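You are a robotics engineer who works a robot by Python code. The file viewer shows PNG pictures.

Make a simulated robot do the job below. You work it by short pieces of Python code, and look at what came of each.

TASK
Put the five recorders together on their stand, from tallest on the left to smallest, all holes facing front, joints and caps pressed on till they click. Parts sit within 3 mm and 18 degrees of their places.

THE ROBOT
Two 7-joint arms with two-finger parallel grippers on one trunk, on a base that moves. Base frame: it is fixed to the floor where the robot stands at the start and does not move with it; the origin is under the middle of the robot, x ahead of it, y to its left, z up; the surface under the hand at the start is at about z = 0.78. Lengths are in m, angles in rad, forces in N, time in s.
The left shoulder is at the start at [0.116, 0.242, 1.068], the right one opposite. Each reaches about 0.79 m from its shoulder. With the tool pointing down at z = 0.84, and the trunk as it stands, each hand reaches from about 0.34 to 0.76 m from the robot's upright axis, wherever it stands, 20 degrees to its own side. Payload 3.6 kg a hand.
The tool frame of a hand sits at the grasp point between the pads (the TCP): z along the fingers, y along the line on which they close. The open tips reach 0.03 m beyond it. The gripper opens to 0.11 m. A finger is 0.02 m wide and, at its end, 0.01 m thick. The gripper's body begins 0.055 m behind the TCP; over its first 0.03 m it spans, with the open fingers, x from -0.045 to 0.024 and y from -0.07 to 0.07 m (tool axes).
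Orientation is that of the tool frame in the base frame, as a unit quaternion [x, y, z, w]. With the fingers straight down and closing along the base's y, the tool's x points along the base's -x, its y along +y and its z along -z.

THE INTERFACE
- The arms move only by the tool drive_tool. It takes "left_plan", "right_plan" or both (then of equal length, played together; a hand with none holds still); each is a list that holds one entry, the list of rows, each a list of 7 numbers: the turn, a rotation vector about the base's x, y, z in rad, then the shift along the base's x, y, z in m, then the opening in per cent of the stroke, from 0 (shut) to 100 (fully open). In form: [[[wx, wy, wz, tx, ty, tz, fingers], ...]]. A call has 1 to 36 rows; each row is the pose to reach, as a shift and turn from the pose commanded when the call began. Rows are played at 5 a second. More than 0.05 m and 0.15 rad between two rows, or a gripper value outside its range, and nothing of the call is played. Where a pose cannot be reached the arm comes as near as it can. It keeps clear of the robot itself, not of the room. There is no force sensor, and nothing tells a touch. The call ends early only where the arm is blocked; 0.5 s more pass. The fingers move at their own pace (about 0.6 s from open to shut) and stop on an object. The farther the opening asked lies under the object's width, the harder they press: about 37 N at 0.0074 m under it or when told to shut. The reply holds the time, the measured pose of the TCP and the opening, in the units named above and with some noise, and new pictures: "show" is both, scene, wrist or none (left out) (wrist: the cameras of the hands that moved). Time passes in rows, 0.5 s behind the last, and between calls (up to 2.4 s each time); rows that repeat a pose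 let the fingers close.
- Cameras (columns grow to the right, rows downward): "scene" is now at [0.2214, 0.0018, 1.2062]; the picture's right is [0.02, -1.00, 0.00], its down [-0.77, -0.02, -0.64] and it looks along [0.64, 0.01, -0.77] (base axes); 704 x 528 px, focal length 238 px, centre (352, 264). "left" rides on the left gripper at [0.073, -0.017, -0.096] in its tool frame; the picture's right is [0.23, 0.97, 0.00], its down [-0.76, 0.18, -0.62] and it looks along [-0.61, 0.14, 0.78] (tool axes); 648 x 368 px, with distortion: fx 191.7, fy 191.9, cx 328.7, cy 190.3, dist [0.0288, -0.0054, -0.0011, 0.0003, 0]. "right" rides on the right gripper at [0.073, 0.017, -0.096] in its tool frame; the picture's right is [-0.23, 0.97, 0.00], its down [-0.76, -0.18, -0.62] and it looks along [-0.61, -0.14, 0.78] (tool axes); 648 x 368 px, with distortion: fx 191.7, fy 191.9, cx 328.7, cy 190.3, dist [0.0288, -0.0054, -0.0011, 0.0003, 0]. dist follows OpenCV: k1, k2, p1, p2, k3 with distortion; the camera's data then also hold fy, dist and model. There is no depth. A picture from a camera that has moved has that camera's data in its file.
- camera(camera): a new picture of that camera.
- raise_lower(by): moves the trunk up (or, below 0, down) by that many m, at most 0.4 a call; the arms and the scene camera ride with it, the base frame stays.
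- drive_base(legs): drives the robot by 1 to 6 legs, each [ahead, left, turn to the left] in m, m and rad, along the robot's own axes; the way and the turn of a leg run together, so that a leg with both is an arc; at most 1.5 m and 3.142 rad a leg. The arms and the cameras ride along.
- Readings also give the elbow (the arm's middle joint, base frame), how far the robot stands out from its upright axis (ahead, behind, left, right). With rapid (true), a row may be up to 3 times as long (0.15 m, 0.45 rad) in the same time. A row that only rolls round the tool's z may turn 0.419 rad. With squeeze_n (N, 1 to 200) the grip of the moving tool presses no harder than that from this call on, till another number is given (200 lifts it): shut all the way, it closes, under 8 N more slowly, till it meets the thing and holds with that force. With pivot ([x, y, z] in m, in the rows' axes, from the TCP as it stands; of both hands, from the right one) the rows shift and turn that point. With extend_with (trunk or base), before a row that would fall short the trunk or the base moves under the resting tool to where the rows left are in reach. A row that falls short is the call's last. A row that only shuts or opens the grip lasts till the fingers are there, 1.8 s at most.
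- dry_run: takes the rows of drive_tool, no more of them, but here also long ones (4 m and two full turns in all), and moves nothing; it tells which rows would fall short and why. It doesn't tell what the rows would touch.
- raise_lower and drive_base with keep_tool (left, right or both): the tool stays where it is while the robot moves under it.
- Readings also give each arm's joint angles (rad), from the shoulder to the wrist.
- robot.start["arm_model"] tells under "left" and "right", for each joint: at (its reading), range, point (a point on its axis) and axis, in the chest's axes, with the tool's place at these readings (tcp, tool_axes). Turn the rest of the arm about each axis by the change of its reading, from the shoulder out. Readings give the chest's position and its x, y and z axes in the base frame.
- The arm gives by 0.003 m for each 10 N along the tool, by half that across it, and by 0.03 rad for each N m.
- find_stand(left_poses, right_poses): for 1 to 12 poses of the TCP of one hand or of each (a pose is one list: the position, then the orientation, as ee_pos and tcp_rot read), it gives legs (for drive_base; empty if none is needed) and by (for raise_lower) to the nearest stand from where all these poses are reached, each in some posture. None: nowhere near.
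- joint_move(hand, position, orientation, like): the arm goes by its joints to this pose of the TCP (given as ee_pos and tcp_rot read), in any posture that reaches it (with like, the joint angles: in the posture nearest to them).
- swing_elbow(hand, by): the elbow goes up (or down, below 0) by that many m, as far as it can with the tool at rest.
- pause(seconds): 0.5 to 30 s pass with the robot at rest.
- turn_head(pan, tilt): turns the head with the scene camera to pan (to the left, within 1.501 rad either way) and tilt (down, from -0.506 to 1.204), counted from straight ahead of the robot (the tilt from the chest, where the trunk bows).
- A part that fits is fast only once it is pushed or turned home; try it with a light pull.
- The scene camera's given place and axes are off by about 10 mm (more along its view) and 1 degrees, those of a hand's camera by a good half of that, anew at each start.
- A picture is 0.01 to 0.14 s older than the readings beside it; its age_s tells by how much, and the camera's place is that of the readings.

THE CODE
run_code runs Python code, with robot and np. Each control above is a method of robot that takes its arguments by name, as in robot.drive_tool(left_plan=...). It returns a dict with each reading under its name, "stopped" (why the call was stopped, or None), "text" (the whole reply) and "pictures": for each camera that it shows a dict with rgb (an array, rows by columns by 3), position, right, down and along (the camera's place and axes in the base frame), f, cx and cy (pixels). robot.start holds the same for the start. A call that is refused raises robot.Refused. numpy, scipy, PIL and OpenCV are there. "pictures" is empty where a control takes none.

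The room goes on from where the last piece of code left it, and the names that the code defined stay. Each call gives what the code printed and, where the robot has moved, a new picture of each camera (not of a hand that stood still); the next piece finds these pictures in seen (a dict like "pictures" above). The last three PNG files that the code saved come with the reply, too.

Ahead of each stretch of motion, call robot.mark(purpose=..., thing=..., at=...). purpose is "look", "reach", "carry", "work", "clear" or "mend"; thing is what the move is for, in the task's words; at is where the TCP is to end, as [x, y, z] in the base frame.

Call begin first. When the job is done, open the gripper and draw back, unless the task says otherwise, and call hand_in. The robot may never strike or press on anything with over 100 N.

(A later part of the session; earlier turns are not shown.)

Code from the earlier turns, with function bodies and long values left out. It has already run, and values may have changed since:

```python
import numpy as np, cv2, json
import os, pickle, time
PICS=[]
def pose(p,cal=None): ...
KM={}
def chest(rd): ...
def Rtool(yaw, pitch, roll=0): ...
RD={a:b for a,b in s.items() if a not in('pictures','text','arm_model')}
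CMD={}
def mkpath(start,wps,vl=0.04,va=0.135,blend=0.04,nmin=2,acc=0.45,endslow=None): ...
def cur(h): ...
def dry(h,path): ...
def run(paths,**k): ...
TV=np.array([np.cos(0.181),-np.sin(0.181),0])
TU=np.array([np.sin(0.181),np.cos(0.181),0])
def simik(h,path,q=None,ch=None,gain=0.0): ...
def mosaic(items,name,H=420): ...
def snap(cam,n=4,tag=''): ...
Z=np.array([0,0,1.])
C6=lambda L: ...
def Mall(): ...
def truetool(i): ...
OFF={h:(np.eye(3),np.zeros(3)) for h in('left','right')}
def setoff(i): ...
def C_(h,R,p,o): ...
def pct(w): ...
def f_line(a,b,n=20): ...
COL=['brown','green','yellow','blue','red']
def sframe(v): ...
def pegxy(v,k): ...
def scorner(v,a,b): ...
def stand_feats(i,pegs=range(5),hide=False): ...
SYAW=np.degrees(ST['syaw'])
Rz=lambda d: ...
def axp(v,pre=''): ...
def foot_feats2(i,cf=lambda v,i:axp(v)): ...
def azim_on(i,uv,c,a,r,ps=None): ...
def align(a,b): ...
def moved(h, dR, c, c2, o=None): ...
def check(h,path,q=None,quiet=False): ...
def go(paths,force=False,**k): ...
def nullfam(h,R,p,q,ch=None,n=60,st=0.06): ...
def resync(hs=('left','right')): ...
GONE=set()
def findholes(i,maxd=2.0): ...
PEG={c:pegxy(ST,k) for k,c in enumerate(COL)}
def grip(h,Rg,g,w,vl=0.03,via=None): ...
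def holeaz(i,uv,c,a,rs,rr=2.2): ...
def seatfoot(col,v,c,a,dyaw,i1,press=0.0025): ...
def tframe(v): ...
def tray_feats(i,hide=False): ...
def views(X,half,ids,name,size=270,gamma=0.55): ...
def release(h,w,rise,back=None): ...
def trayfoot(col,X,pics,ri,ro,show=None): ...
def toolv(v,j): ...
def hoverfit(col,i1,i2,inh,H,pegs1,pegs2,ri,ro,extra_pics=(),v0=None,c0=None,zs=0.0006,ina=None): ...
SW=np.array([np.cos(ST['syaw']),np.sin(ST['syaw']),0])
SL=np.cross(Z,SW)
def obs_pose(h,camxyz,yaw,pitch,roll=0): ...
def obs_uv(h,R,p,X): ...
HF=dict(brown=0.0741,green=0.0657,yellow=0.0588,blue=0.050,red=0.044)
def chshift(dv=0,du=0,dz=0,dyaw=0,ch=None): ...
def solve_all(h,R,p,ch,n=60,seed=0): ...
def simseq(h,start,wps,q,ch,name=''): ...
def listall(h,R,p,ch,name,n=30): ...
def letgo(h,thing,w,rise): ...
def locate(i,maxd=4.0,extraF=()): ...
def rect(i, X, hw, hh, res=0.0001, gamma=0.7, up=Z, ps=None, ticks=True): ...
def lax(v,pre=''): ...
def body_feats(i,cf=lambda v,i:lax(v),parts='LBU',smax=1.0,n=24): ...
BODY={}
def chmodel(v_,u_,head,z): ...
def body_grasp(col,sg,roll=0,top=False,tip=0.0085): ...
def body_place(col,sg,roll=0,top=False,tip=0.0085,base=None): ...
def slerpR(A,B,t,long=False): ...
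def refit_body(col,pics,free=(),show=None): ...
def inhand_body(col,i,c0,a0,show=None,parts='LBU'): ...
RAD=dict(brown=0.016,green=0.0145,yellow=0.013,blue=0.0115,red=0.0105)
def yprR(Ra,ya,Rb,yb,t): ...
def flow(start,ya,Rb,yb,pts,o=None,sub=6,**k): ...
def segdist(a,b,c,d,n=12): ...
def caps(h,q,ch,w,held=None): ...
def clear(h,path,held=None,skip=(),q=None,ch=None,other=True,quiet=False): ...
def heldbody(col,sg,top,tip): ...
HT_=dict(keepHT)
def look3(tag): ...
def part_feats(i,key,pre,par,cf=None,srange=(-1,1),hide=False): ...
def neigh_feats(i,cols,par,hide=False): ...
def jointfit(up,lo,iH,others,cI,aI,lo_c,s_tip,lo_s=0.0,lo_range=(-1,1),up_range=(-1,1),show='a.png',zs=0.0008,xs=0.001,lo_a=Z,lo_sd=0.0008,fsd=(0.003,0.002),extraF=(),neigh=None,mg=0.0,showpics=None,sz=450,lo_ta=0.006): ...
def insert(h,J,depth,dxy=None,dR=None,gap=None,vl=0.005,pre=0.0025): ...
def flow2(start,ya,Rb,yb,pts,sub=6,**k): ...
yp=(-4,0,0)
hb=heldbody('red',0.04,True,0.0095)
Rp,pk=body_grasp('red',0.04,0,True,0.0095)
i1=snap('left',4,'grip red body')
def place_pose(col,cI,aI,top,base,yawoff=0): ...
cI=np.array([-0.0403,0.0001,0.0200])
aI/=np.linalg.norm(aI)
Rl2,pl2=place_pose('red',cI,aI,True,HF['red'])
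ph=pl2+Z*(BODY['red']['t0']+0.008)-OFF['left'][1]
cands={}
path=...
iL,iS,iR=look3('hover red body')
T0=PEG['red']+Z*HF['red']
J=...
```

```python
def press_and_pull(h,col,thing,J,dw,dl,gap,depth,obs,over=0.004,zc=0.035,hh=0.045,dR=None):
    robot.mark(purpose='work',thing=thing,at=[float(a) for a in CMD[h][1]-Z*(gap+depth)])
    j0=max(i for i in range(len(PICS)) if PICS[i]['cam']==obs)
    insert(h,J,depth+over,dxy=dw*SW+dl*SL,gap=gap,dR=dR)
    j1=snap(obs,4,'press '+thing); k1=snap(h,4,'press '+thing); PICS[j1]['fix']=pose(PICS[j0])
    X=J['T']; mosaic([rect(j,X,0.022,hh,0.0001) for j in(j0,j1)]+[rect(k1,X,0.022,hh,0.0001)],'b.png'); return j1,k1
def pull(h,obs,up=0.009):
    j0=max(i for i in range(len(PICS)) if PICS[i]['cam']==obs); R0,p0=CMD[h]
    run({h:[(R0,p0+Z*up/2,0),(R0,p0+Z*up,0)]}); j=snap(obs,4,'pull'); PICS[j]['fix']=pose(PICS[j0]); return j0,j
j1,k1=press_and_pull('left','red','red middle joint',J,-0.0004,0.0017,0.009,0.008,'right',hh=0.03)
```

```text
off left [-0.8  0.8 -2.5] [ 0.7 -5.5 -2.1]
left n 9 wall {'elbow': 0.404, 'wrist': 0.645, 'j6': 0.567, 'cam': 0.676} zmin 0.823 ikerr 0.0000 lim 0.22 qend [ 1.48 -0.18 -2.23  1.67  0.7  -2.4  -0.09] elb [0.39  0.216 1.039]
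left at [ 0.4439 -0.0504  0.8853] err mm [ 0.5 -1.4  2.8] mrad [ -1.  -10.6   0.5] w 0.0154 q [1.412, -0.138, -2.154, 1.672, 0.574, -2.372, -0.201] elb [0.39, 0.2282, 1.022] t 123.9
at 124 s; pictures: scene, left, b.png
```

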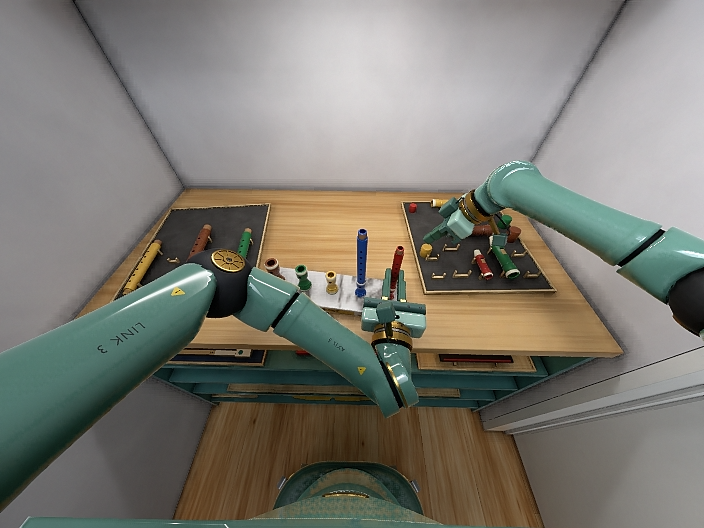

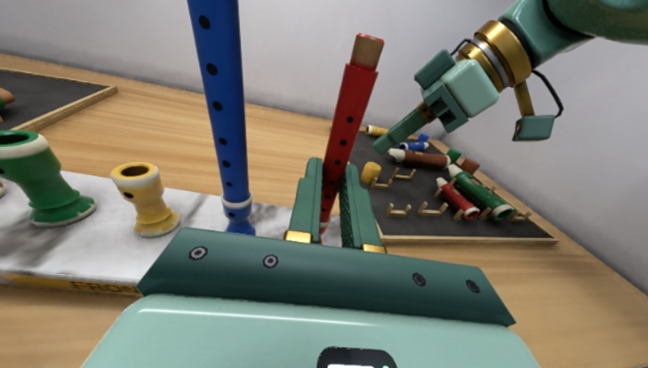

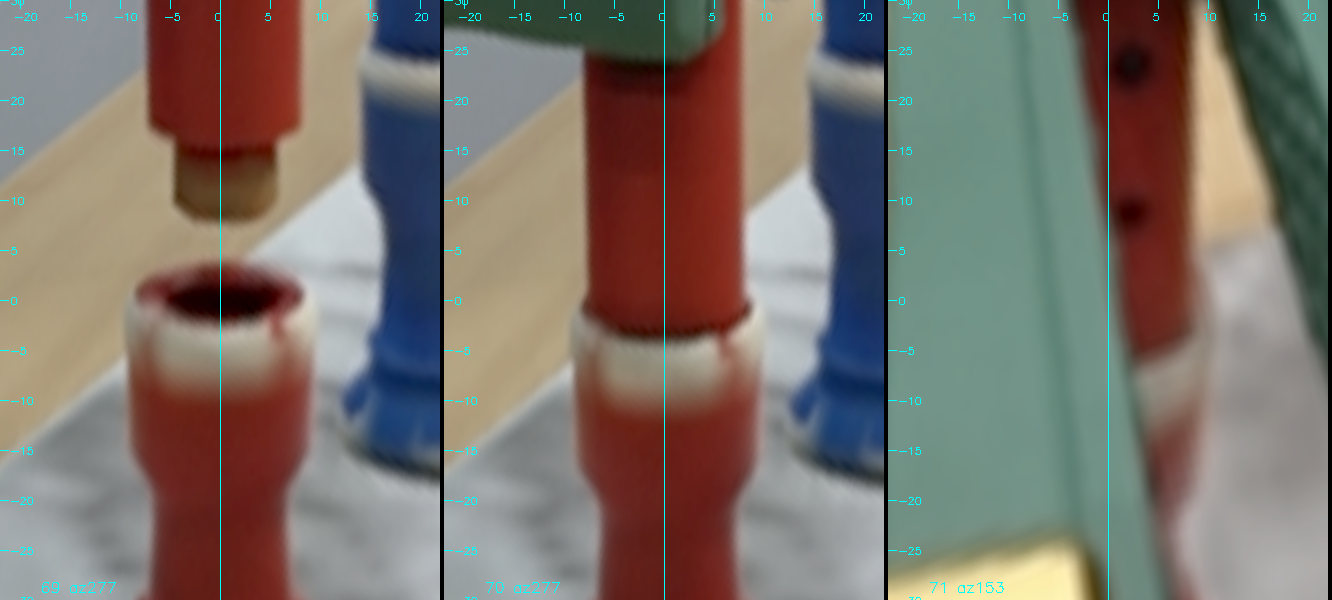

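```python
j0,j=pull('left','right',0.008)
mosaic([rect(j_,PEG['red']+Z*0.03,0.02,0.04,0.00012) for j_ in(69,j0,j)],'b.png');
```

```text
left at [ 0.4435 -0.0498  0.8904] err mm [ 0.  -0.7 -0. ] mrad [0.  1.2 0.5] w 0.0154 q [1.422, -0.129, -2.136, 1.695, 0.586, -2.374, -0.215] elb [0.3884, 0.2292, 1.0245] t 124.5
at 125 s; pictures: scene, left, b.png
```

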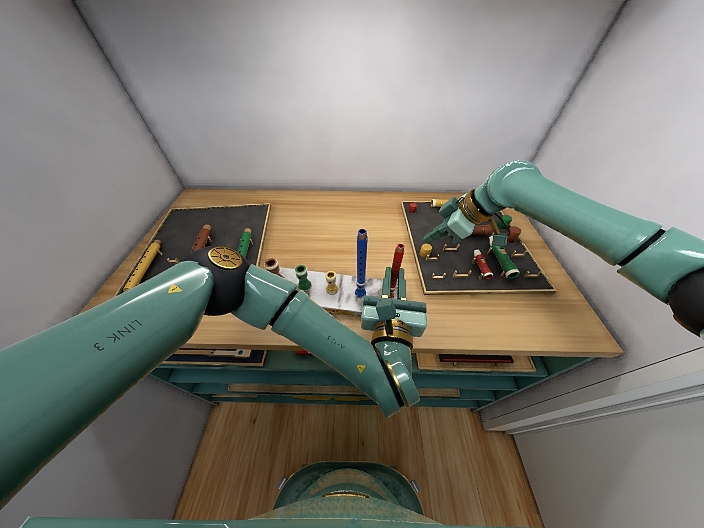

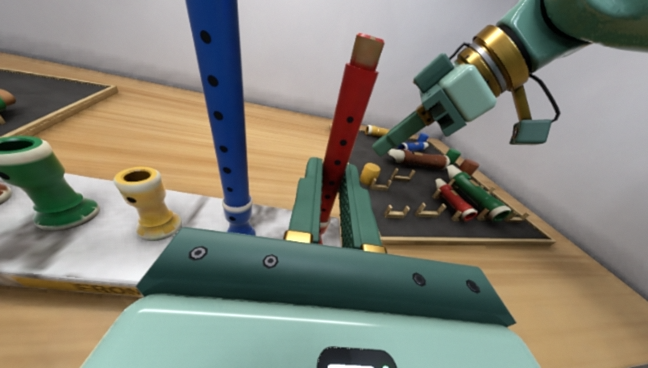

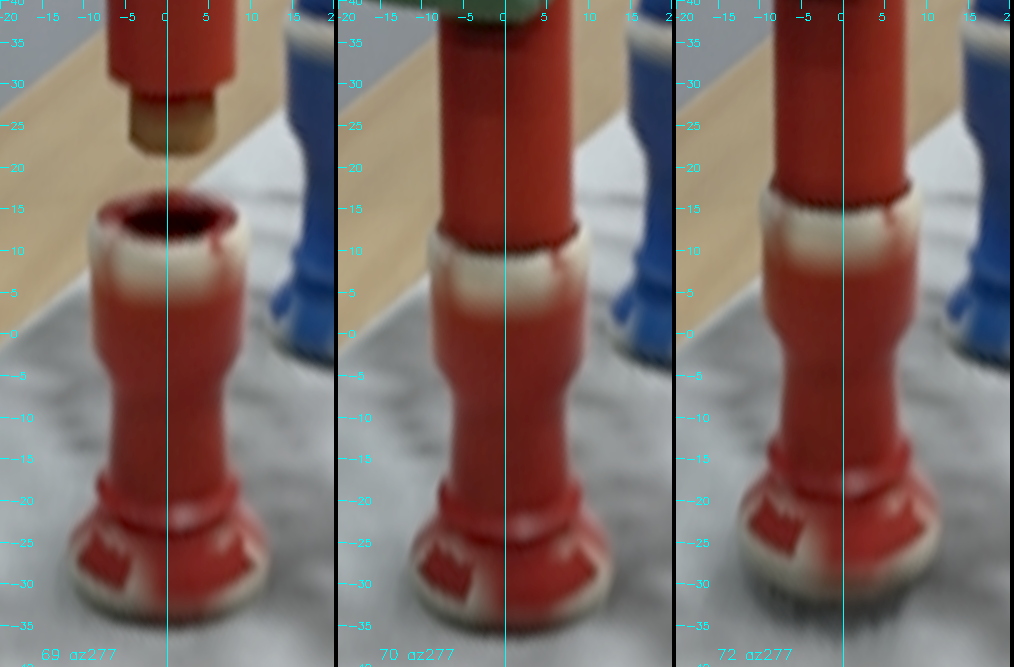

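```python
def setdown_clear(h,thing,down,w,back=0.034,up=0.004):
    R0,p0=CMD[h]; pa=p0-Z*down; e=pa-R0[:,2]*back+Z*up
    robot.mark(purpose='clear',thing=thing,at=[float(a) for a in e])
    path=([(R0,p0-Z*down*0.65,0),(R0,pa,0)] if down>0 else [])+[(R0,pa,0 if down>0 else pct(w)),(R0,pa,pct(w))]+mkpath((R0,pa,pct(w)),[(R0,e,pct(w))],acc=0.6,endslow=5)
    return go({h:path})
setdown_clear('left','red middle joint',0.0053,0.034,0.03,0.01)
HT_['red']=HF['red']+BODY['red']['L']+BODY['red']['t1']
for yaw,pitch,w_,l_,z_ in((62,36,0.15,-0.09,0.93),(68,36,0.15,-0.09,0.93),(62,40,0.14,-0.10,0.93)):
    cam=PEG['red']+SW*w_+SL*l_; cam[2]=z_; Ro,po=obs_pose('right',cam,yaw,pitch)
    print(po,[(np.round(obs_uv('right',Ro,po,PEG[c_]+Z*HF[c_])).tolist(),np.round(obs_uv('right',Ro,po,PEG[c_]+Z*(HF[c_]+0.05))).tolist()) for c_ in COL[:3]])
    pr=mkpath(cur('right'),[(Ro,po,0)]); clear('right',pr); print(dry('right',pr))
st=cur('left'); ya=(SYAW,90,180); yp=(-4,0,0); b0=st[1]
Rp,pk=body_grasp('yellow',0.058,0,False,0.0105); Rl2,pl2=body_place('yellow',0.058,0,False,0.0105); hb=heldbody('yellow',0.058,False,0.0105)
for nm,(t1,t2) in dict(even=((.25,.25,.25),(.8,.8,.8)),pitchfirst=((.3,.4,.1),(.8,1,.6))).items():
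    print(nm); path=flow2(st,ya,Rp,yp,[(b0+Z*0.10,(0,0.05,0)),(b0+SL*0.10+Z*0.17,t1),(pk+Z*0.15-SL*0.12-SW*0.03,t2),(pk+Z*0.05,1),(pk,1)],blend=0.035)
    e,q=clear('left',path,None); print(dry('left',path)); cands[nm]=path
    clear('left',flow2((e[0],e[1],0),yp,Rl2,(SYAW,90,0),[(pk+Z*0.07,0.05),((0.56,0.28,1.03),0.55),(pl2+Z*0.07+SL*0.04,0.97),(pl2+Z*0.03,1),(pl2,1)]),hb,('yellow',),q)
```

```text
left n 6 wall {'elbow': 0.387, 'wrist': 0.642, 'j6': 0.566, 'cam': 0.673} zmin 0.816 ikerr 0.0000 lim 0.27 qend [ 1.35 -0.1  -2.09  1.78  0.59 -2.51 -0.21] elb [0.386 0.239 1.003]
left at [ 0.413  -0.0396  0.893 ] err mm [-1.9  0.2 -1.9] mrad [ 1.2 -0.1  0.1] w 0.0345 q [1.337, -0.101, -2.089, 1.778, 0.574, -2.512, -0.222] elb [0.3853, 0.2375, 1.0024] t 126.4
[ 0.6504 -0.0986  0.8913] [([503.0, 185.0], [517.0, 218.0]), ([527.0, 165.0], [546.0, 205.0]), ([567.0, 132.0], [596.0, 185.0])]
right n 6 {'rec': (0.089, 'body', 'red', 2), 'arm': (0.118, 'body', 't1', 1), 'table': (0.114, 'cam', 4), 'wall': (0.111, 'upper', 0)} err 0.0001 lim j2 0.72 dq 0.15 [ 1.46  0.32 -1.21  0.84  2.04 -1.35 -0.52] [ 0.31 -0.25  1.06]
every row is in reach
[ 0.6408 -0.0915  0.8913] [([470.0, 192.0], [481.0, 223.0]), ([490.0, 175.0], [505.0, 212.0]), ([523.0, 147.0], [545.0, 195.0])]
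right n 6 {'rec': (0.085, 'body', 'red', 3), 'arm': (0.116, 'body', 't1', 1), 'table': (0.114, 'cam', 4), 'wall': (0.111, 'upper', 0)} err 0.0001 lim j2 0.71 dq 0.15 [ 1.46  0.31 -1.2   0.83  2.1  -1.42 -0.6 ] [ 0.31 -0.25  1.06]
every row is in reach
[ 0.639  -0.1029  0.8992] [([489.0, 173.0], [499.0, 204.0]), ([509.0, 154.0], [523.0, 192.0]), ([543.0, 124.0], [565.0, 175.0])]
right n 5 {'rec': (0.086, 'body', 'red', 2), 'arm': (0.117, 'body', 't1', 1), 'table': (0.113, 'cam', 3), 'wall': (0.111, 'upper', 0)} err 0.0001 lim j2 0.80 dq 0.13 [ 1.42  0.4  -1.18  0.97  2.05 -1.3  -0.51] [ 0.3  -0.28  1.05]
every row is in reach
even
left n 33 {'rec': (0.016, 't-1', 'red', 0), 'arm': (0.112, 't1', 'body', 1), 'table': (0.074, 'back', 0), 'wall': (0.022, 'body', 32)} err 0.0232 lim j6 0.00 dq 0.20 [ 1.16  0.24  0.84  0.91  0.21 -2.18  0.07] [0.39 0.39 0.99]
left hand would fall short: row 4, 5, 6, 7, 8, 9, 10, 11, 12, 13, 14, 15, 16, 17, 18, 19, 20, 21, 22, 23, 24, 25, 26, 27 (row 4: the arm would meet the robot's body; short by 0.023 m and 0.07 rad; another posture of the arm reaches the last pose; with extend_with the robot looks for a place from which the rows are in reach)
left n 19 {'rec': (0.03, 'f-1', 'blue', 17), 'arm': (0.214, 't-1', 'body', 17), 'table': (0.022, 'cam', 18), 'wall': (0.022, 'body', 1)} err 0.0002 lim j2 0.05 dq 0.32 [ 0.01 -0.1  -0.54  2.09 -0.73 -0.6   0.78] [0.09 0.31 0.83]
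pitchfirst
left n 34 {'rec': (0.016, 't-1', 'red', 0), 'arm': (0.111, 't1', 'body', 1), 'table': (0.074, 'back', 0), 'wall': (0.022, 'body', 33)} err 0.0627 lim j2 0.03 dq 0.50 [ 1.29  0.15  1.14  0.91 -0.24 -2.01 -0.16] [0.41 0.37 1.01]
left hand would fall short: row 4, 5, 6, 7, 8, 9, 10, 11, 12, 13, 14, 15, 16, 17, 18, 19, 20, 21, 22, 23, 24, 25, 26 (row 4: the arm would meet the robot's body; short by 0.03 m and 0.087 rad; another posture of the arm reaches the last pose; with extend_with the robot looks for a place from which the rows are in reach)
left n 19 {'rec': (0.03, 'f-1', 'blue', 17), 'arm': (0.214, 't-1', 'body', 17), 'table': (0.022, 'cam', 18), 'wall': (0.022, 'body', 1)} err 0.0002 lim j2 0.02 dq 0.32 [ 0.02 -0.08 -0.56  2.09 -0.74 -0.62  0.81] [0.09 0.31 0.83]
at 126 s; pictures: scene, left
```

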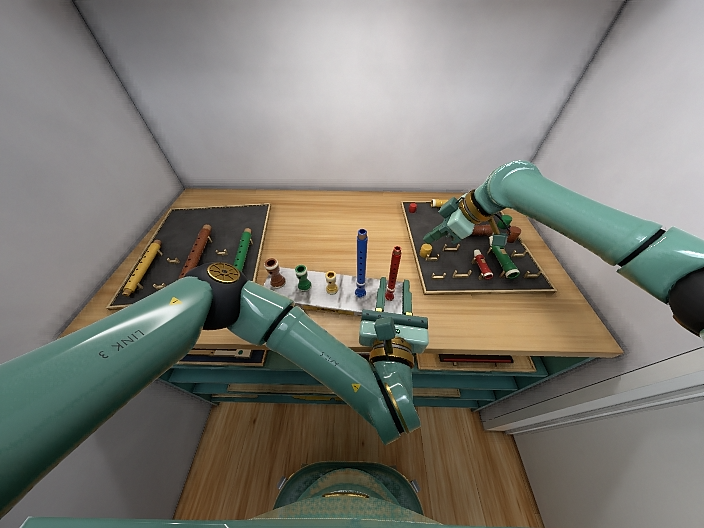

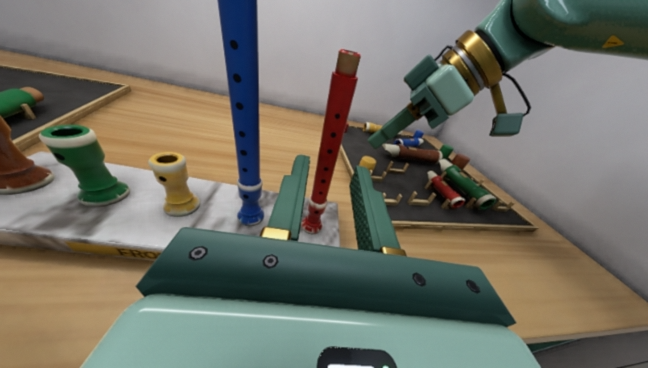

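```python
def score(h,path,held=None,skip=(),q=None,ch=None,elz=None,mrec=0.03,other=True,mwall=0.02,step=2):
    ch=chest(RD) if ch is None else ch; o=simik(h,path,q,ch); Q=np.array([a[0] for a in o]); err=max(a[2] for a in o)
    if err>0.001: return 1e3+err*1e3,Q[-1],{}
    lim=np.minimum(Q-KM[h]['rng'][:,0],KM[h]['rng'][:,1]-Q).min(); oh='right' if h=='left' else 'left'
    OC=caps(oh,np.array(RD[oh+'_joint angles']),chest(RD),RD[oh+'_width']) if other else {}
    OP=np.array([np.linspace(a,b,5) for a,b,r in OC.values()]).reshape(-1,3) if other else None; OR=np.repeat([r for a,b,r in OC.values()],5)
    rec=tab=wall=arm=9; PG=np.array([PEG[c_] for c_ in COL]); HH=np.array([HT_[c_]-RAD[c_]*0.5 for c_ in COL]); RR=np.array([RAD[c_] for c_ in COL]); sk=np.array([c_ in skip for c_ in COL])
    for n in list(range(1,len(path),step))+[len(path)-1]:
        w=max(path[n][2]/100*0.11,2*held[2] if held is not None else 0); C=caps(h,o[n][0],ch,w,held); names=np.repeat(list(C),8)
        P=np.array([np.linspace(a,b,8) for a,b,r in C.values()]).reshape(-1,3); r=np.repeat([c_[2] for c_ in C.values()],8); fing=np.isin(names,('held','f1','f-1','t1','t-1'))
        D=P[:,None]-PG[None]; D[...,2]-=np.clip(D[...,2],0,HH[None]); d=np.linalg.norm(D,axis=2)-r[:,None]-RR[None]; d[np.ix_(fing,sk)]=9; rec=min(rec,d.min())
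        m=(P@TV>0.352-r)&~fing
        if m.any(): tab=min(tab,(P[m,2]-r[m]).min()-0.78)
        wall=min(wall,((0.757-P@TU if h=='left' else 0.475+P@TU)-r).min(),(0.945-P@TV-r).min())
        if other: arm=min(arm,(np.linalg.norm(P[:,None]-OP[None],axis=2)-r[:,None]-OR[None]).min())
    dq=np.abs(np.diff(Q,axis=0)).max(); pos=np.array([a[1] for a in path]); Ln=np.linalg.norm(np.diff(pos,axis=0),axis=1).sum()
    c=len(path)+10*Ln+2000*max(0,mrec-rec)+2000*max(0,0.02-tab)+2000*max(0,mwall-wall)+1000*max(0,0.04-arm)+100*max(0,0.15-lim)+50*max(0,dq-0.25)+(100*abs(o[-1][1][2]-elz) if elz else 0)
    return c,Q[-1],dict(rec=round(float(rec),3),tab=round(float(tab),3),wall=round(float(wall),3),arm=round(float(arm),3),lim=round(float(lim),2),dq=round(float(dq),2),n=len(path),elb=np.round(o[-1][1],2))
def search(h,make,x0,sd,n=60,seed=0,tail=None,usedry=True,**k):
    rng=np.random.default_rng(seed); x0=np.array(x0,float); sd=np.array(sd,float); best=None; bx=x0; t0=time.time()
    for it in range(n):
        x=x0 if it==0 else bx+sd*rng.normal(size=len(sd))*(1 if best is None or best[0]>200 else 0.5)*(rng.random(len(sd))<0.6)
        path=make(x); full=path+(tail or []); c,q,info=score(h,full,**k)
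        if best is None or c<best[0]:
            if usedry and c<1e3:
                t=dry(h,full)
                if t!='every row is in reach': c+=300+3*t.split('(')[0].count(','); info['dry']=t[:120]
            if best is None or c<best[0]: best=(c,path,q,info); bx=x
    print('cost %.1f'%best[0],best[3],np.round(best[2],2),'x',np.round(bx,2).tolist(),'%.0fs'%(time.time()-t0)); return best[1],best[2]
cl=lambda t: np.clip(t,0,1)
def make(x):
    return flow2(st,ya,Rp,yp,[(b0-SW*0.008+SL*0.02,(0,0.03,0)),(b0+SW*x[0]+SL*x[1]+Z*x[2],cl(x[3:6])),(pk+SW*x[6]+SL*x[7]+Z*x[8],cl(x[9:12])),(pk+Z*0.05,1)],blend=0.03,endslow=0.3,sub=4)
path,q=search('left',make,[-0.01,0.14,0.06,0.2,0.3,0.1,-0.06,-0.15,0.16,0.8,0.9,0.55],[0.02,0.04,0.03,0.2,0.15,0.12,0.04,0.05,0.04,0.2,0.15,0.2],n=120,tail=[(Rp,pk,31)],elz=1.11,mrec=0.017)
clear('left',path)
```

```text
cost 42.8 {'rec': 0.018, 'tab': 0.072, 'wall': 0.022, 'arm': 0.145, 'lim': 0.15, 'dq': 0.15, 'n': 32, 'elb': array([0.35, 0.55, 1.07])} [ 1.39  0.98 -1.34  0.91  1.96 -1.65  0.54] x [-0.01, 0.17, 0.02, -0.14, 0.5, 0.23, 0.03, -0.22, 0.13, 0.64, 0.81, 0.77] 36s
left n 31 {'rec': (0.015, 't1', 'red', 0), 'arm': (0.129, 't1', 'body', 0), 'table': (0.065, 'back', 0), 'wall': (0.022, 'body', 30)} err 0.0002 lim j4 0.15 dq 0.15 [ 1.48  1.03 -1.34  0.99  2.01 -1.79  0.63] [0.35 0.56 1.09]
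at 126 s; pictures: scene
```

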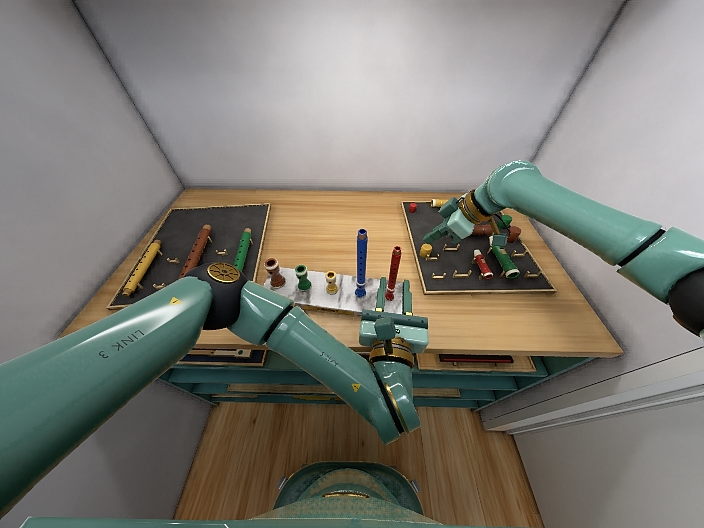

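```python
def score(h,path,held=None,skip=(),q=None,ch=None,elz=None,mrec=0.033,other=True,mwall=0.02,step=2,m0=0.013):
    ch=chest(RD) if ch is None else ch; o=simik(h,path,q,ch); Q=np.array([a[0] for a in o]); err=max(a[2] for a in o)
    if err>0.001: return 1e3+err*1e3,Q[-1],{}
    lim=np.minimum(Q-KM[h]['rng'][:,0],KM[h]['rng'][:,1]-Q).min(); oh='right' if h=='left' else 'left'
    OC=caps(oh,np.array(RD[oh+'_joint angles']),chest(RD),RD[oh+'_width']) if other else {}
    OP=np.array([np.linspace(a,b,5) for a,b,r in OC.values()]).reshape(-1,3) if other else None; OR=np.repeat([r for a,b,r in OC.values()],5)
    rec=tab=wall=arm=9; viol=0; PG=np.array([PEG[c_] for c_ in COL]); HH=np.array([HT_[c_]-RAD[c_]*0.5 for c_ in COL]); RR=np.array([RAD[c_] for c_ in COL]); sk=np.array([c_ in skip for c_ in COL]); prof=[]
    for n in list(range(1,len(path),step))+[len(path)-1]:
        w=max(path[n][2]/100*0.11,2*held[2] if held is not None else 0); C=caps(h,o[n][0],ch,w,held); names=np.repeat(list(C),8)
        P=np.array([np.linspace(a,b,8) for a,b,r in C.values()]).reshape(-1,3); r=np.repeat([c_[2] for c_ in C.values()],8); fing=np.isin(names,('held','f1','f-1','t1','t-1'))
        de=np.linalg.norm(path[n][1]-path[-1][1]); ds=np.linalg.norm(path[n][1]-path[0][1])
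        D=P[:,None]-PG[None]; D[...,2]-=np.clip(D[...,2],0,HH[None]); d=np.linalg.norm(D,axis=2)-r[:,None]-RR[None]
        if de<0.06: d[np.ix_(fing,sk)]=9
        rec=min(rec,d.min()); viol=max(viol,min(mrec,m0+0.15*min(ds,de))-d.min()); prof.append(int(d.min()*1000))
        m=(P@TV>0.352-r)&~fing
        if m.any(): tab=min(tab,(P[m,2]-r[m]).min()-0.78)
        wall=min(wall,((0.757-P@TU if h=='left' else 0.475+P@TU)-r).min(),(0.945-P@TV-r).min())
        if other: arm=min(arm,(np.linalg.norm(P[:,None]-OP[None],axis=2)-r[:,None]-OR[None]).min())
    dq=np.abs(np.diff(Q,axis=0)).max(); pos=np.array([a[1] for a in path]); Ln=np.linalg.norm(np.diff(pos,axis=0),axis=1).sum()
    c=len(path)+10*Ln+2000*viol+2000*max(0,0.02-tab)+2000*max(0,mwall-wall)+1000*max(0,0.04-arm)+100*max(0,0.15-lim)+50*max(0,dq-0.25)+(100*abs(o[-1][1][2]-elz) if elz else 0)
    return c,Q[-1],dict(viol=round(float(viol),3),tab=round(float(tab),3),wall=round(float(wall),3),arm=round(float(arm),3),lim=round(float(lim),2),dq=round(float(dq),2),n=len(path),elb=np.round(o[-1][1],2),prof=[min(a,99) for a in prof])
path,q=search('left',make,[-0.01, 0.17, 0.02, -0.0, 0.5, 0.23, 0.03, -0.22, 0.15, 0.64, 0.81, 0.77],[0.02,0.04,0.03,0.2,0.15,0.12,0.04,0.05,0.04,0.2,0.15,0.2],n=120,tail=[(Rp,pk,31)],elz=1.11)
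```

```text
cost 43.5 {'viol': 0.0, 'tab': 0.073, 'wall': 0.022, 'arm': 0.145, 'lim': 0.18, 'dq': 0.13, 'n': 35, 'elb': array([0.36, 0.55, 1.1 ]), 'prof': [18, 23, 31, 47, 42, 40, 89, 99, 99, 99, 99, 99, 99, 99, 99, 99, 99, 99]} [ 1.57  0.98 -1.7   0.91  2.11 -1.51  0.48] x [-0.02, 0.17, 0.02, -0.05, 0.61, 0.09, 0.02, -0.2, 0.15, 0.97, 0.84, 0.31] 35s
at 126 s; pictures: scene
```

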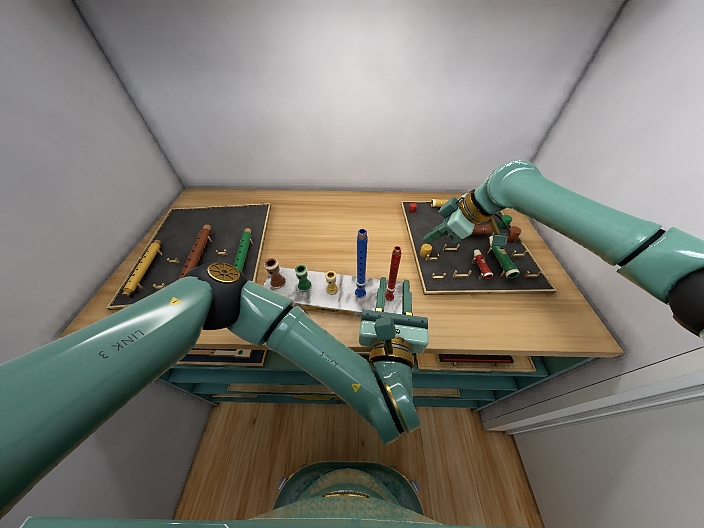

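```python
cam=PEG['red']+SW*0.15-SL*0.09; cam[2]=0.93; Ro,po=obs_pose('right',cam,62,38)
pr=[cur('right')]*6+mkpath(cur('right'),[(Ro,po,0)],vl=0.015)
robot.mark(purpose='reach',thing='yellow middle joint',at=[float(a) for a in pk])
go({'left':path,'right':pr})
i1=snap('left',4,'pre yellow body'); print(i1); locate(i1); 
BODY['yellow']=refit_body('yellow',[i1,16,19,29,65],free=(i1,),show=('a.png',500,[i1])); setoff(i1)
```

```text
left n 34 wall {'elbow': 0.061, 'wrist': 0.046, 'j6': 0.121, 'cam': 0.076} zmin 0.83 ikerr 0.0001 lim 0.18 qend [ 1.67  1.03 -1.7   0.99  2.14 -1.64  0.57] elb [0.351 0.561 1.119]
right n 17 wall {'elbow': 0.101, 'wrist': 0.248, 'j6': 0.28, 'cam': 0.247} zmin 0.895 ikerr 0.0001 lim 0.73 qend [ 1.45  0.33 -1.19  0.85  2.05 -1.33 -0.54] elb [ 0.312 -0.256  1.055]
left at [0.6359 0.5499 0.8718] err mm [ 0.8 -0.5 -2.9] mrad [1.7 0.5 0.1] w 0.0345 q [1.641, 1.026, -1.655, 0.988, 2.115, -1.653, 0.574] elb [0.3497, 0.5612, 1.1144] t 133.6
right at [ 0.6521 -0.0977  0.8965] err mm [ 1.1 -0.3  1.3] mrad [-3.5 -3.1 -2.4] w 0.0001 q [1.435, 0.319, -1.169, 0.841, 2.028, -1.337, -0.541] elb [0.3104, -0.2531, 1.0566] t 133.6
73
loc 73 11 res 0.18 pert [np.float64(0.2), np.float64(-0.4), np.float64(1.6), np.float64(0.6), np.float64(0.1), np.float64(1.0)]
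x=0.5771(0.1) y=0.5542(0.0) z=0.8057(0.1) yaw=-0.0646(0.4) pit=-0.0066(1.1) L=0.1511(0.1) r0=0.0101(0.0) r1=0.0114(0.0) t0=0.0120(0.1) t1=0.0168(0.2) q0=0.0067(0.1) q1=0.0088(0.1)
 res {73: (92, 0.13), 16: (92, 0.08), 19: (92, 0.15), 29: (78, 0.19), 65: (76, 0.31)}
 pert {73: [np.float64(0.1), np.float64(-0.0), np.float64(-0.4), np.float64(0.1), np.float64(0.2), np.float64(0.1)]}
off left [ 1.5 -0.1 -1.7] [2.  0.  1.2]
at 134 s; pictures: scene, right, left, a.png
```

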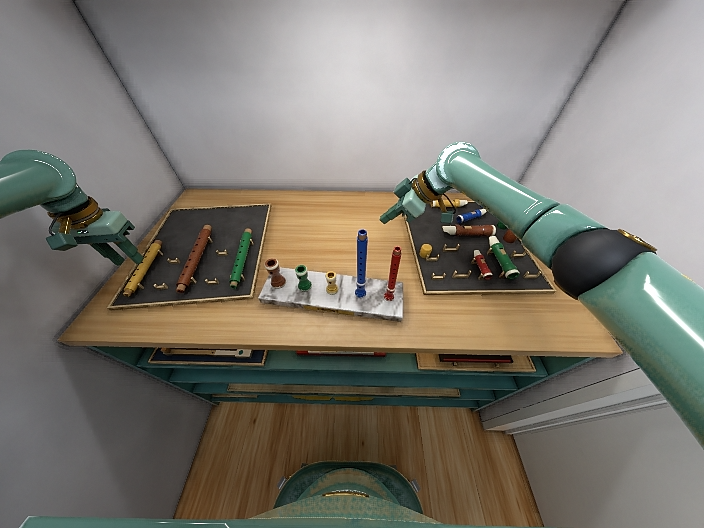

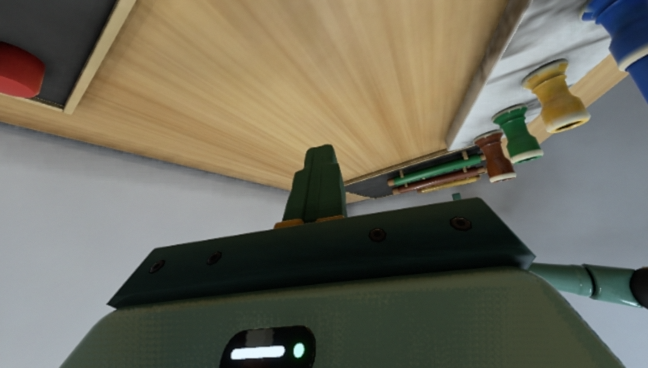

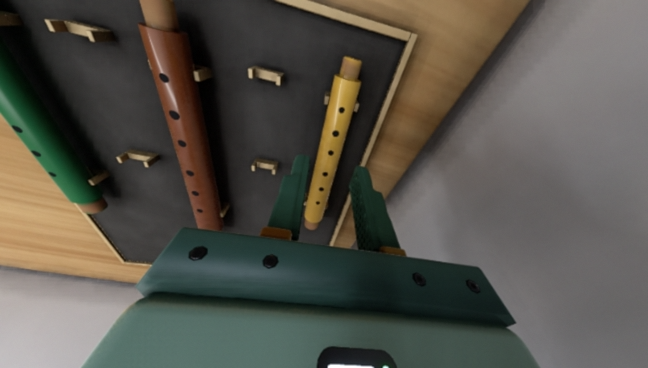

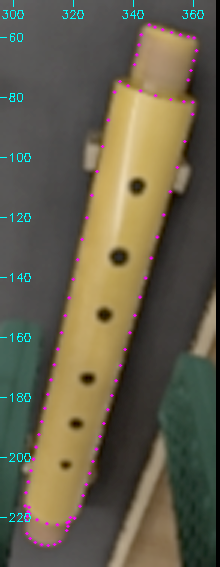

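```python
def body_cycle(col,sg=0.058,tip=0.0105,w=0.034):
    global cI,aI,Rl2,pl2,hb
    Rp,pk=body_grasp(col,sg,0,False,tip); v=BODY[col]
    grip('left',Rp,pk,w,vl=0.02); GONE.add(col)
    assert 2*v['r0']-0.004<RD['left_width']<2*v['r1']+0.002
    i1=snap('left',4,'grip %s body'%col); c1,a1=inhand_body(col,i1,np.array([sg,0,0.03-tip]),np.array([-1.,0,0]))
    cI=np.array([c1[0],0,0.5*(c1[2]+0.03-tip)]); aI=np.array([-1,a1[1]*0.5,a1[2]*0.3]); aI/=np.linalg.norm(aI); hb=heldbody(col,sg,False,tip)
    Rl2,pl2=place_pose(col,cI,aI,False,HF[col]); OFF['left']=(np.eye(3),np.array([-0.0005,0,-0.002])); ph=pl2+Z*(v['t0']+0.007)-OFF['left'][1]; st=cur('left')
    def make(x):
        return flow2(st,(-4,0,0),Rl2,(SYAW,90,0),[(st[1]+Z*0.06,0.03),((st[1]+ph)/2+SW*x[0]+SL*x[1]+Z*x[2],cl(x[3])),(ph+SW*x[4]+SL*x[5]+Z*x[6],cl(x[7])),(ph+Z*0.015,1),(ph,1)],blend=0.03,endslow=0.3,sub=4)
    path,q=search('left',make,[0,0,0.13,0.55,0,0.04,0.06,0.95],[0.03,0.03,0.03,0.15,0.015,0.02,0.02,0.05],n=50,tail=[(Rl2,pl2-Z*0.006,0)],elz=1.03,held=hb,skip=(col,),m0=0.025)
    return path
path=body_cycle('yellow'); clear('left',path,hb,('yellow',))
```

```text
left n 7 wall {'elbow': 0.078, 'wrist': 0.046, 'j6': 0.121, 'cam': 0.075} zmin 0.897 ikerr 0.0001 lim 0.74 qend [ 1.54  0.98 -1.66  0.91  2.09 -1.54  0.49] elb [0.356 0.55  1.096]
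left at [0.6336 0.5517 0.8272] err mm [0.  1.2 0.6] mrad [-3.7  5.3  0.5] w 0.0197 q [1.559, 0.979, -1.695, 0.902, 2.117, -1.527, 0.476] elb [0.3561, 0.5492, 1.0962] t 135.5
x=0.0585(0.2) y=0.0000(0.1) z=0.0209(0.6) ay=0.0036(3.5) az=-0.0076(14.5)
 res {74: (38, 0.11)}
cost 35.2 {'viol': 0.0, 'tab': 0.016, 'wall': 0.022, 'arm': 0.156, 'lim': 0.15, 'dq': 0.22, 'n': 20, 'elb': array([0.41, 0.39, 1.02]), 'prof': [99, 99, 99, 99, 99, 49, 46, 43, 30, 30, 30]} [ 1.37  0.39 -2.02  2.07  0.16 -2.14  2.62] x [0.1, -0.01, 0.13, 0.39, -0.01, 0.03, 0.05, 0.9] 11s
left n 19 {'rec': (0.03, 'f-1', 'blue', 17), 'arm': (0.156, 't-1', 'body', 17), 'wall': (0.022, 'body', 0), 'table': (0.043, 'cam', 18)} err 0.0002 lim j4 0.15 dq 0.22 [ 1.4   0.41 -1.98  2.14  0.21 -2.16  2.57] [0.41 0.39 1.03]
at 136 s; pictures: scene, left
```

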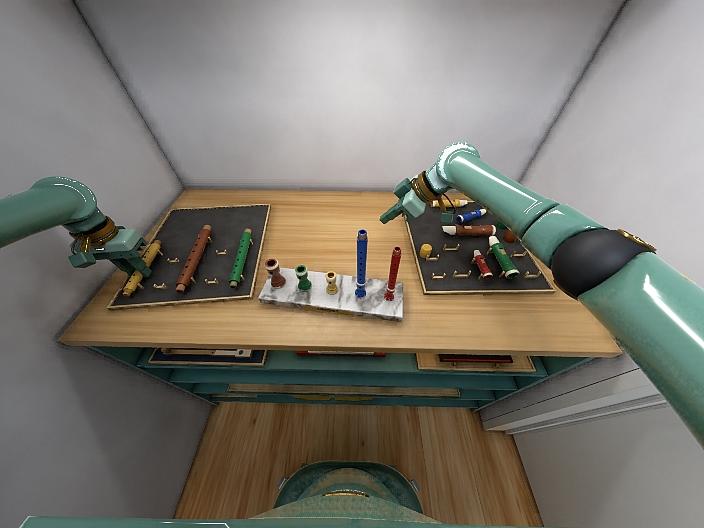

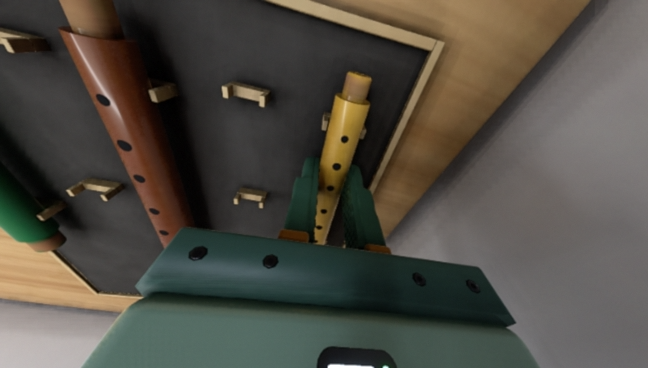

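```python
def body_hover(col,path,nL,nS,nR):
    global iL,iS,iR,J
    robot.mark(purpose='carry',thing='%s middle joint'%col,at=[float(a) for a in pl2])
    go({'left':path})
    iL,iS,iR=look3('hover %s body'%col); T0=PEG[col]+Z*HF[col]
    J=jointfit(('body',col),('foot',col),iL,[iR,iS],cI,aI,T0,-BODY[col]['t0'],extraF=stand_feats(iR,[],True)+stand_feats(iS,[],True),neigh={iL:nL,iS:nS,iR:nR},mg=0.0003,showpics=[iL,iR],sz=600)
    mosaic([rect(iL,J['T']+Z*0.005,0.018,0.022,0.000055),rect(iR,J['T']+Z*0.005,0.018,0.022,0.000055)],'b.png')
body_hover('yellow',path,['green','blue'],['brown','red'],['green','brown'])
```

```text
left n 19 wall {'elbow': 0.062, 'wrist': 0.046, 'j6': 0.123, 'cam': 0.075} zmin 0.83 ikerr 0.0002 lim 0.15 qend [ 1.4   0.41 -1.98  2.14  0.21 -2.16  2.57] elb [0.412 0.394 1.027]
left at [0.4858 0.0788 0.9375] err mm [-0.2 -2.  -2.7] mrad [-1.1 -0.8 -0.5] w 0.0197 q [1.389, 0.41, -1.957, 2.14, 0.197, -2.152, 2.552] elb [0.408, 0.3938, 1.0175] t 139.8
[75, 76, 77]
tip-socket w,l,z mm [ 1.82 -2.21  6.65] tilt up mrad [-10.9  -0.5] tilt lo [-2.2 -1.2] sd [0.3 0.3 0.4 2.8 2.1]
 lower-peg [-0.37  0.39 58.53] inhand [ 0.0585 -0.      0.0204] [-0.9999  0.0027 -0.0135] tool-cmd [-0.  -2.1 -2.6]
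 pert {75: [2.5, 0.7, 0.2, 0.1, 0.0, 0.2], 77: [-3.8, 0.8, -1.2, -1.7, 0.5, -1.4], 76: [-0.7, 0.8, 1.8, -0.2, -0.2, 0.1]} dr {'ur0': -0.4, 'ur1': -0.07, 'ur2': 0.02, 'lr0': -0.2, 'lr1': -0.24, 'lr2': -0.01}
at 140 s; pictures: scene, left, a.png, b.png
```

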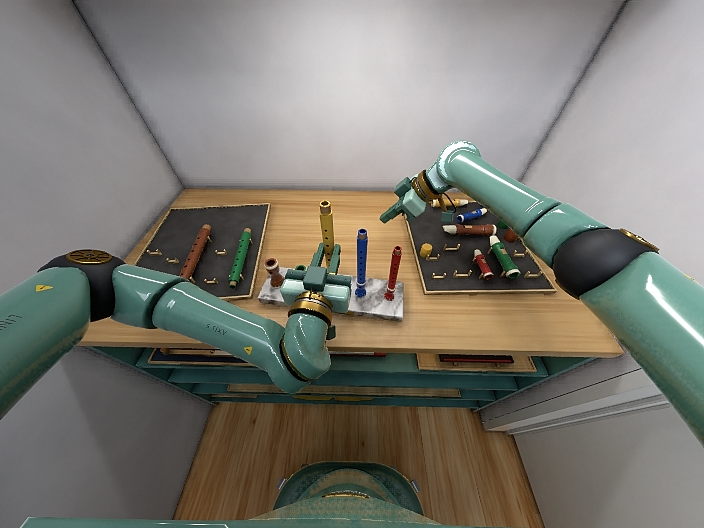

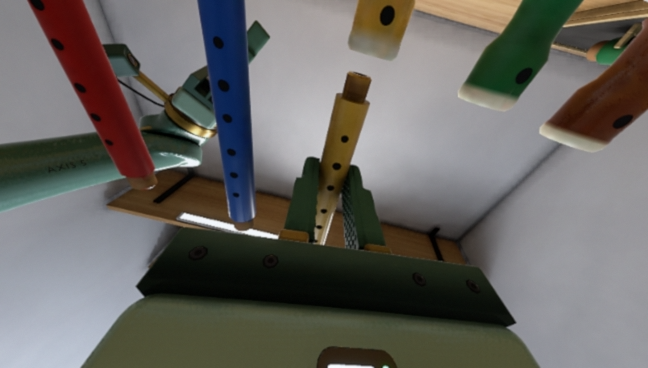

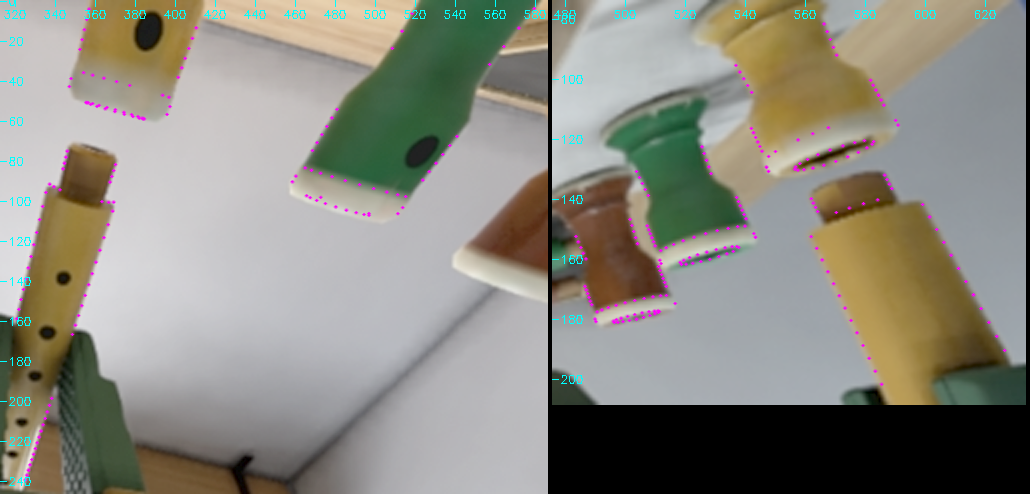

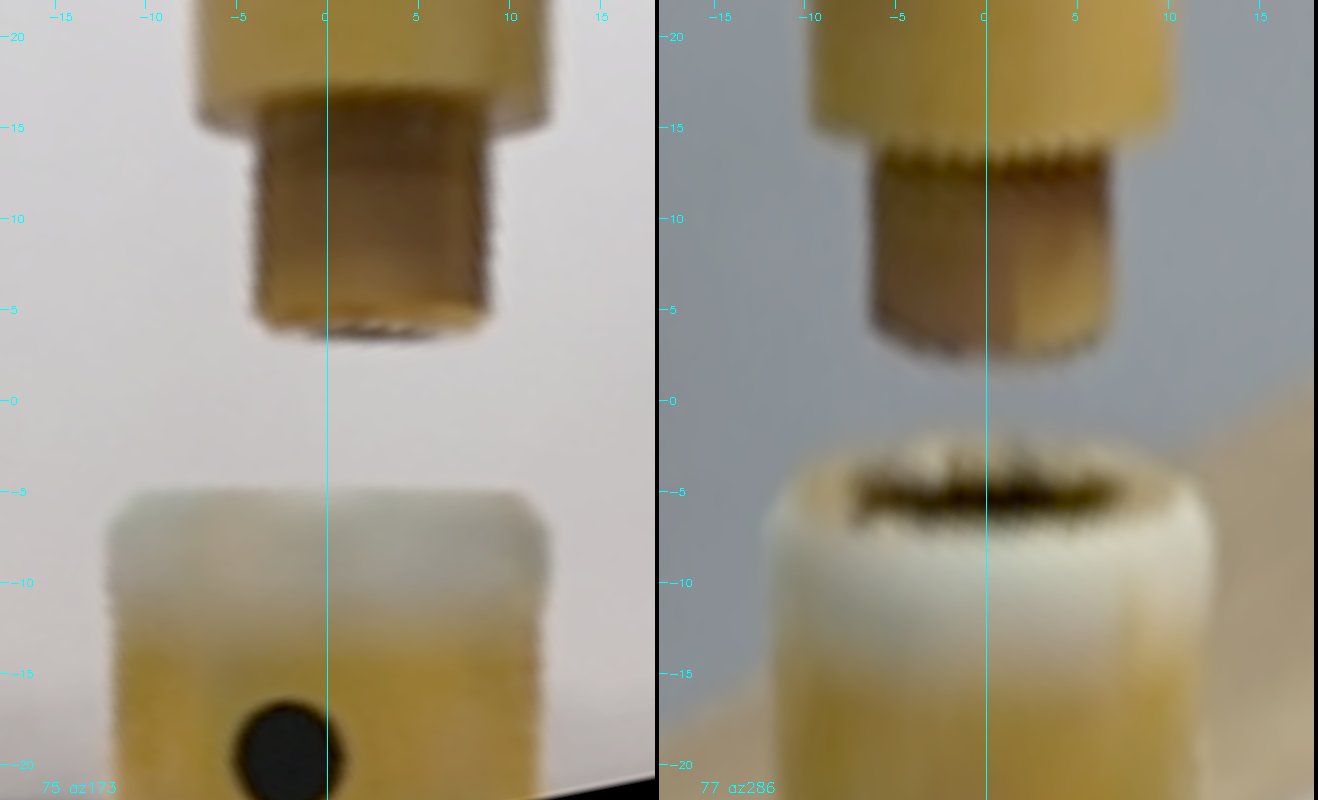

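```python
j1,k1=press_and_pull('left','yellow','yellow middle joint',J,0.0017,-0.0022,0.0085,0.012,'right',hh=0.03)
```

```text
off left [-0.  -2.1 -2.6] [ 1.4 -0.1 -0.3]
left n 10 wall {'elbow': 0.227, 'wrist': 0.508, 'j6': 0.441, 'cam': 0.539} zmin 0.807 ikerr 0.0000 lim 0.37 qend [ 1.37  0.41 -2.    2.1   0.16 -2.13  2.58] elb [0.407 0.395 1.014]
left at [0.4844 0.0831 0.9175] err mm [-1.2 -0.   1.7] mrad [-9.7 -7.7 -1.8] w 0.0197 q [1.367, 0.405, -1.998, 2.096, 0.152, -2.138, 2.595] elb [0.4079, 0.3939, 1.0133] t 142.2
at 142 s; pictures: scene, left, b.png
```

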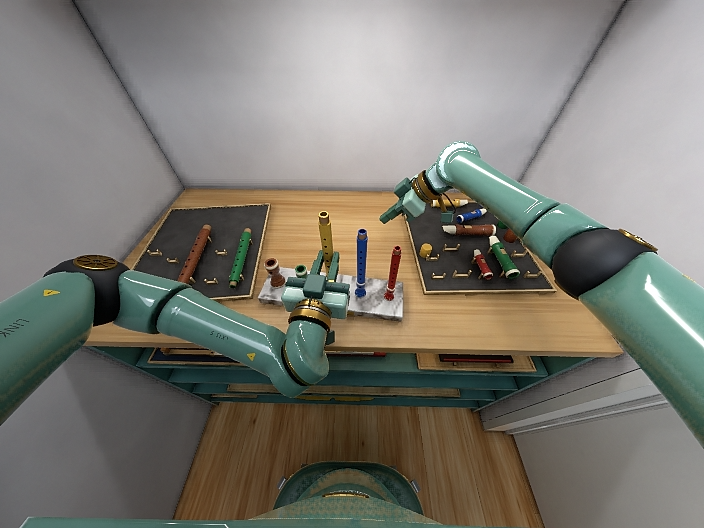

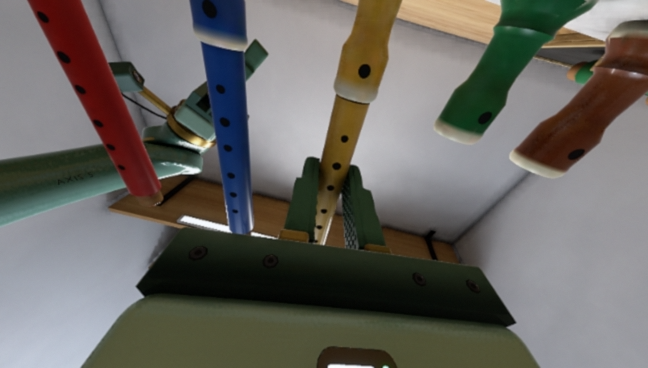

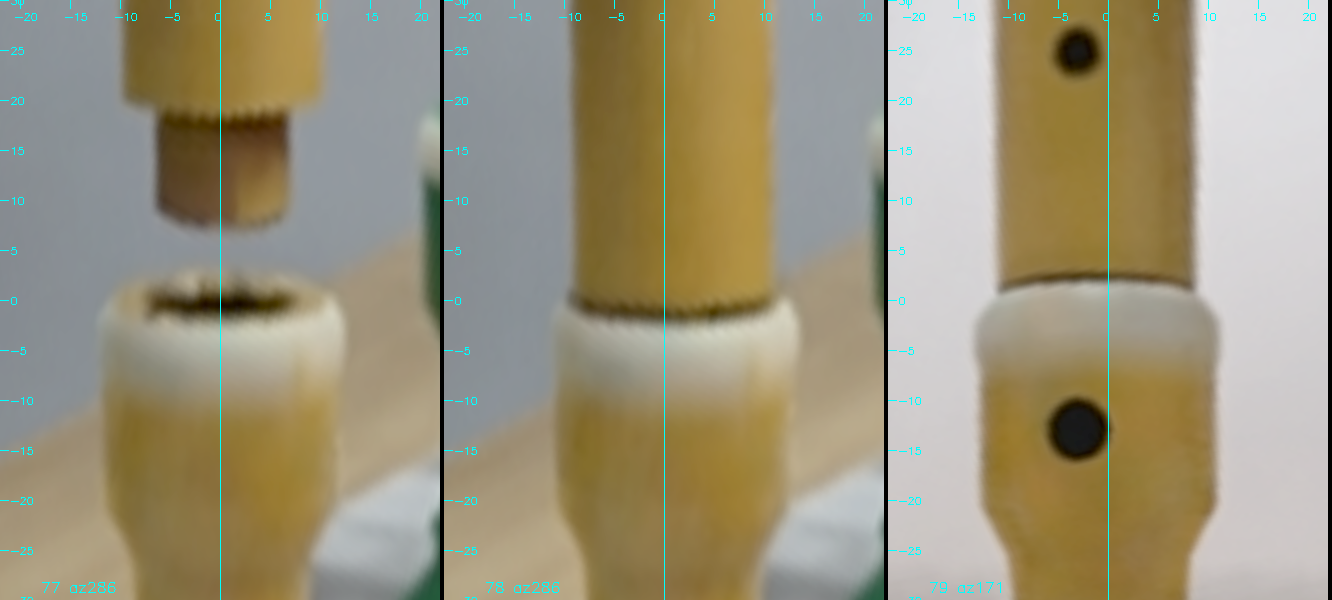

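```python
j0,j=pull('left','right',0.008); k=snap('left',4,'pull')
mosaic([rect(j_,PEG['yellow']+Z*0.035,0.02,0.045,0.00013) for j_ in(j0,j,k)],'b.png');
```

```text
left at [0.4862 0.0823 0.9227] err mm [ 0.5 -0.8 -1.1] mrad [-4.2  6.1 -0.2] w 0.0197 q [1.374, 0.414, -1.981, 2.115, 0.173, -2.135, 2.574] elb [0.4075, 0.3955, 1.015] t 143.0
at 143 s; pictures: scene, left, b.png
```

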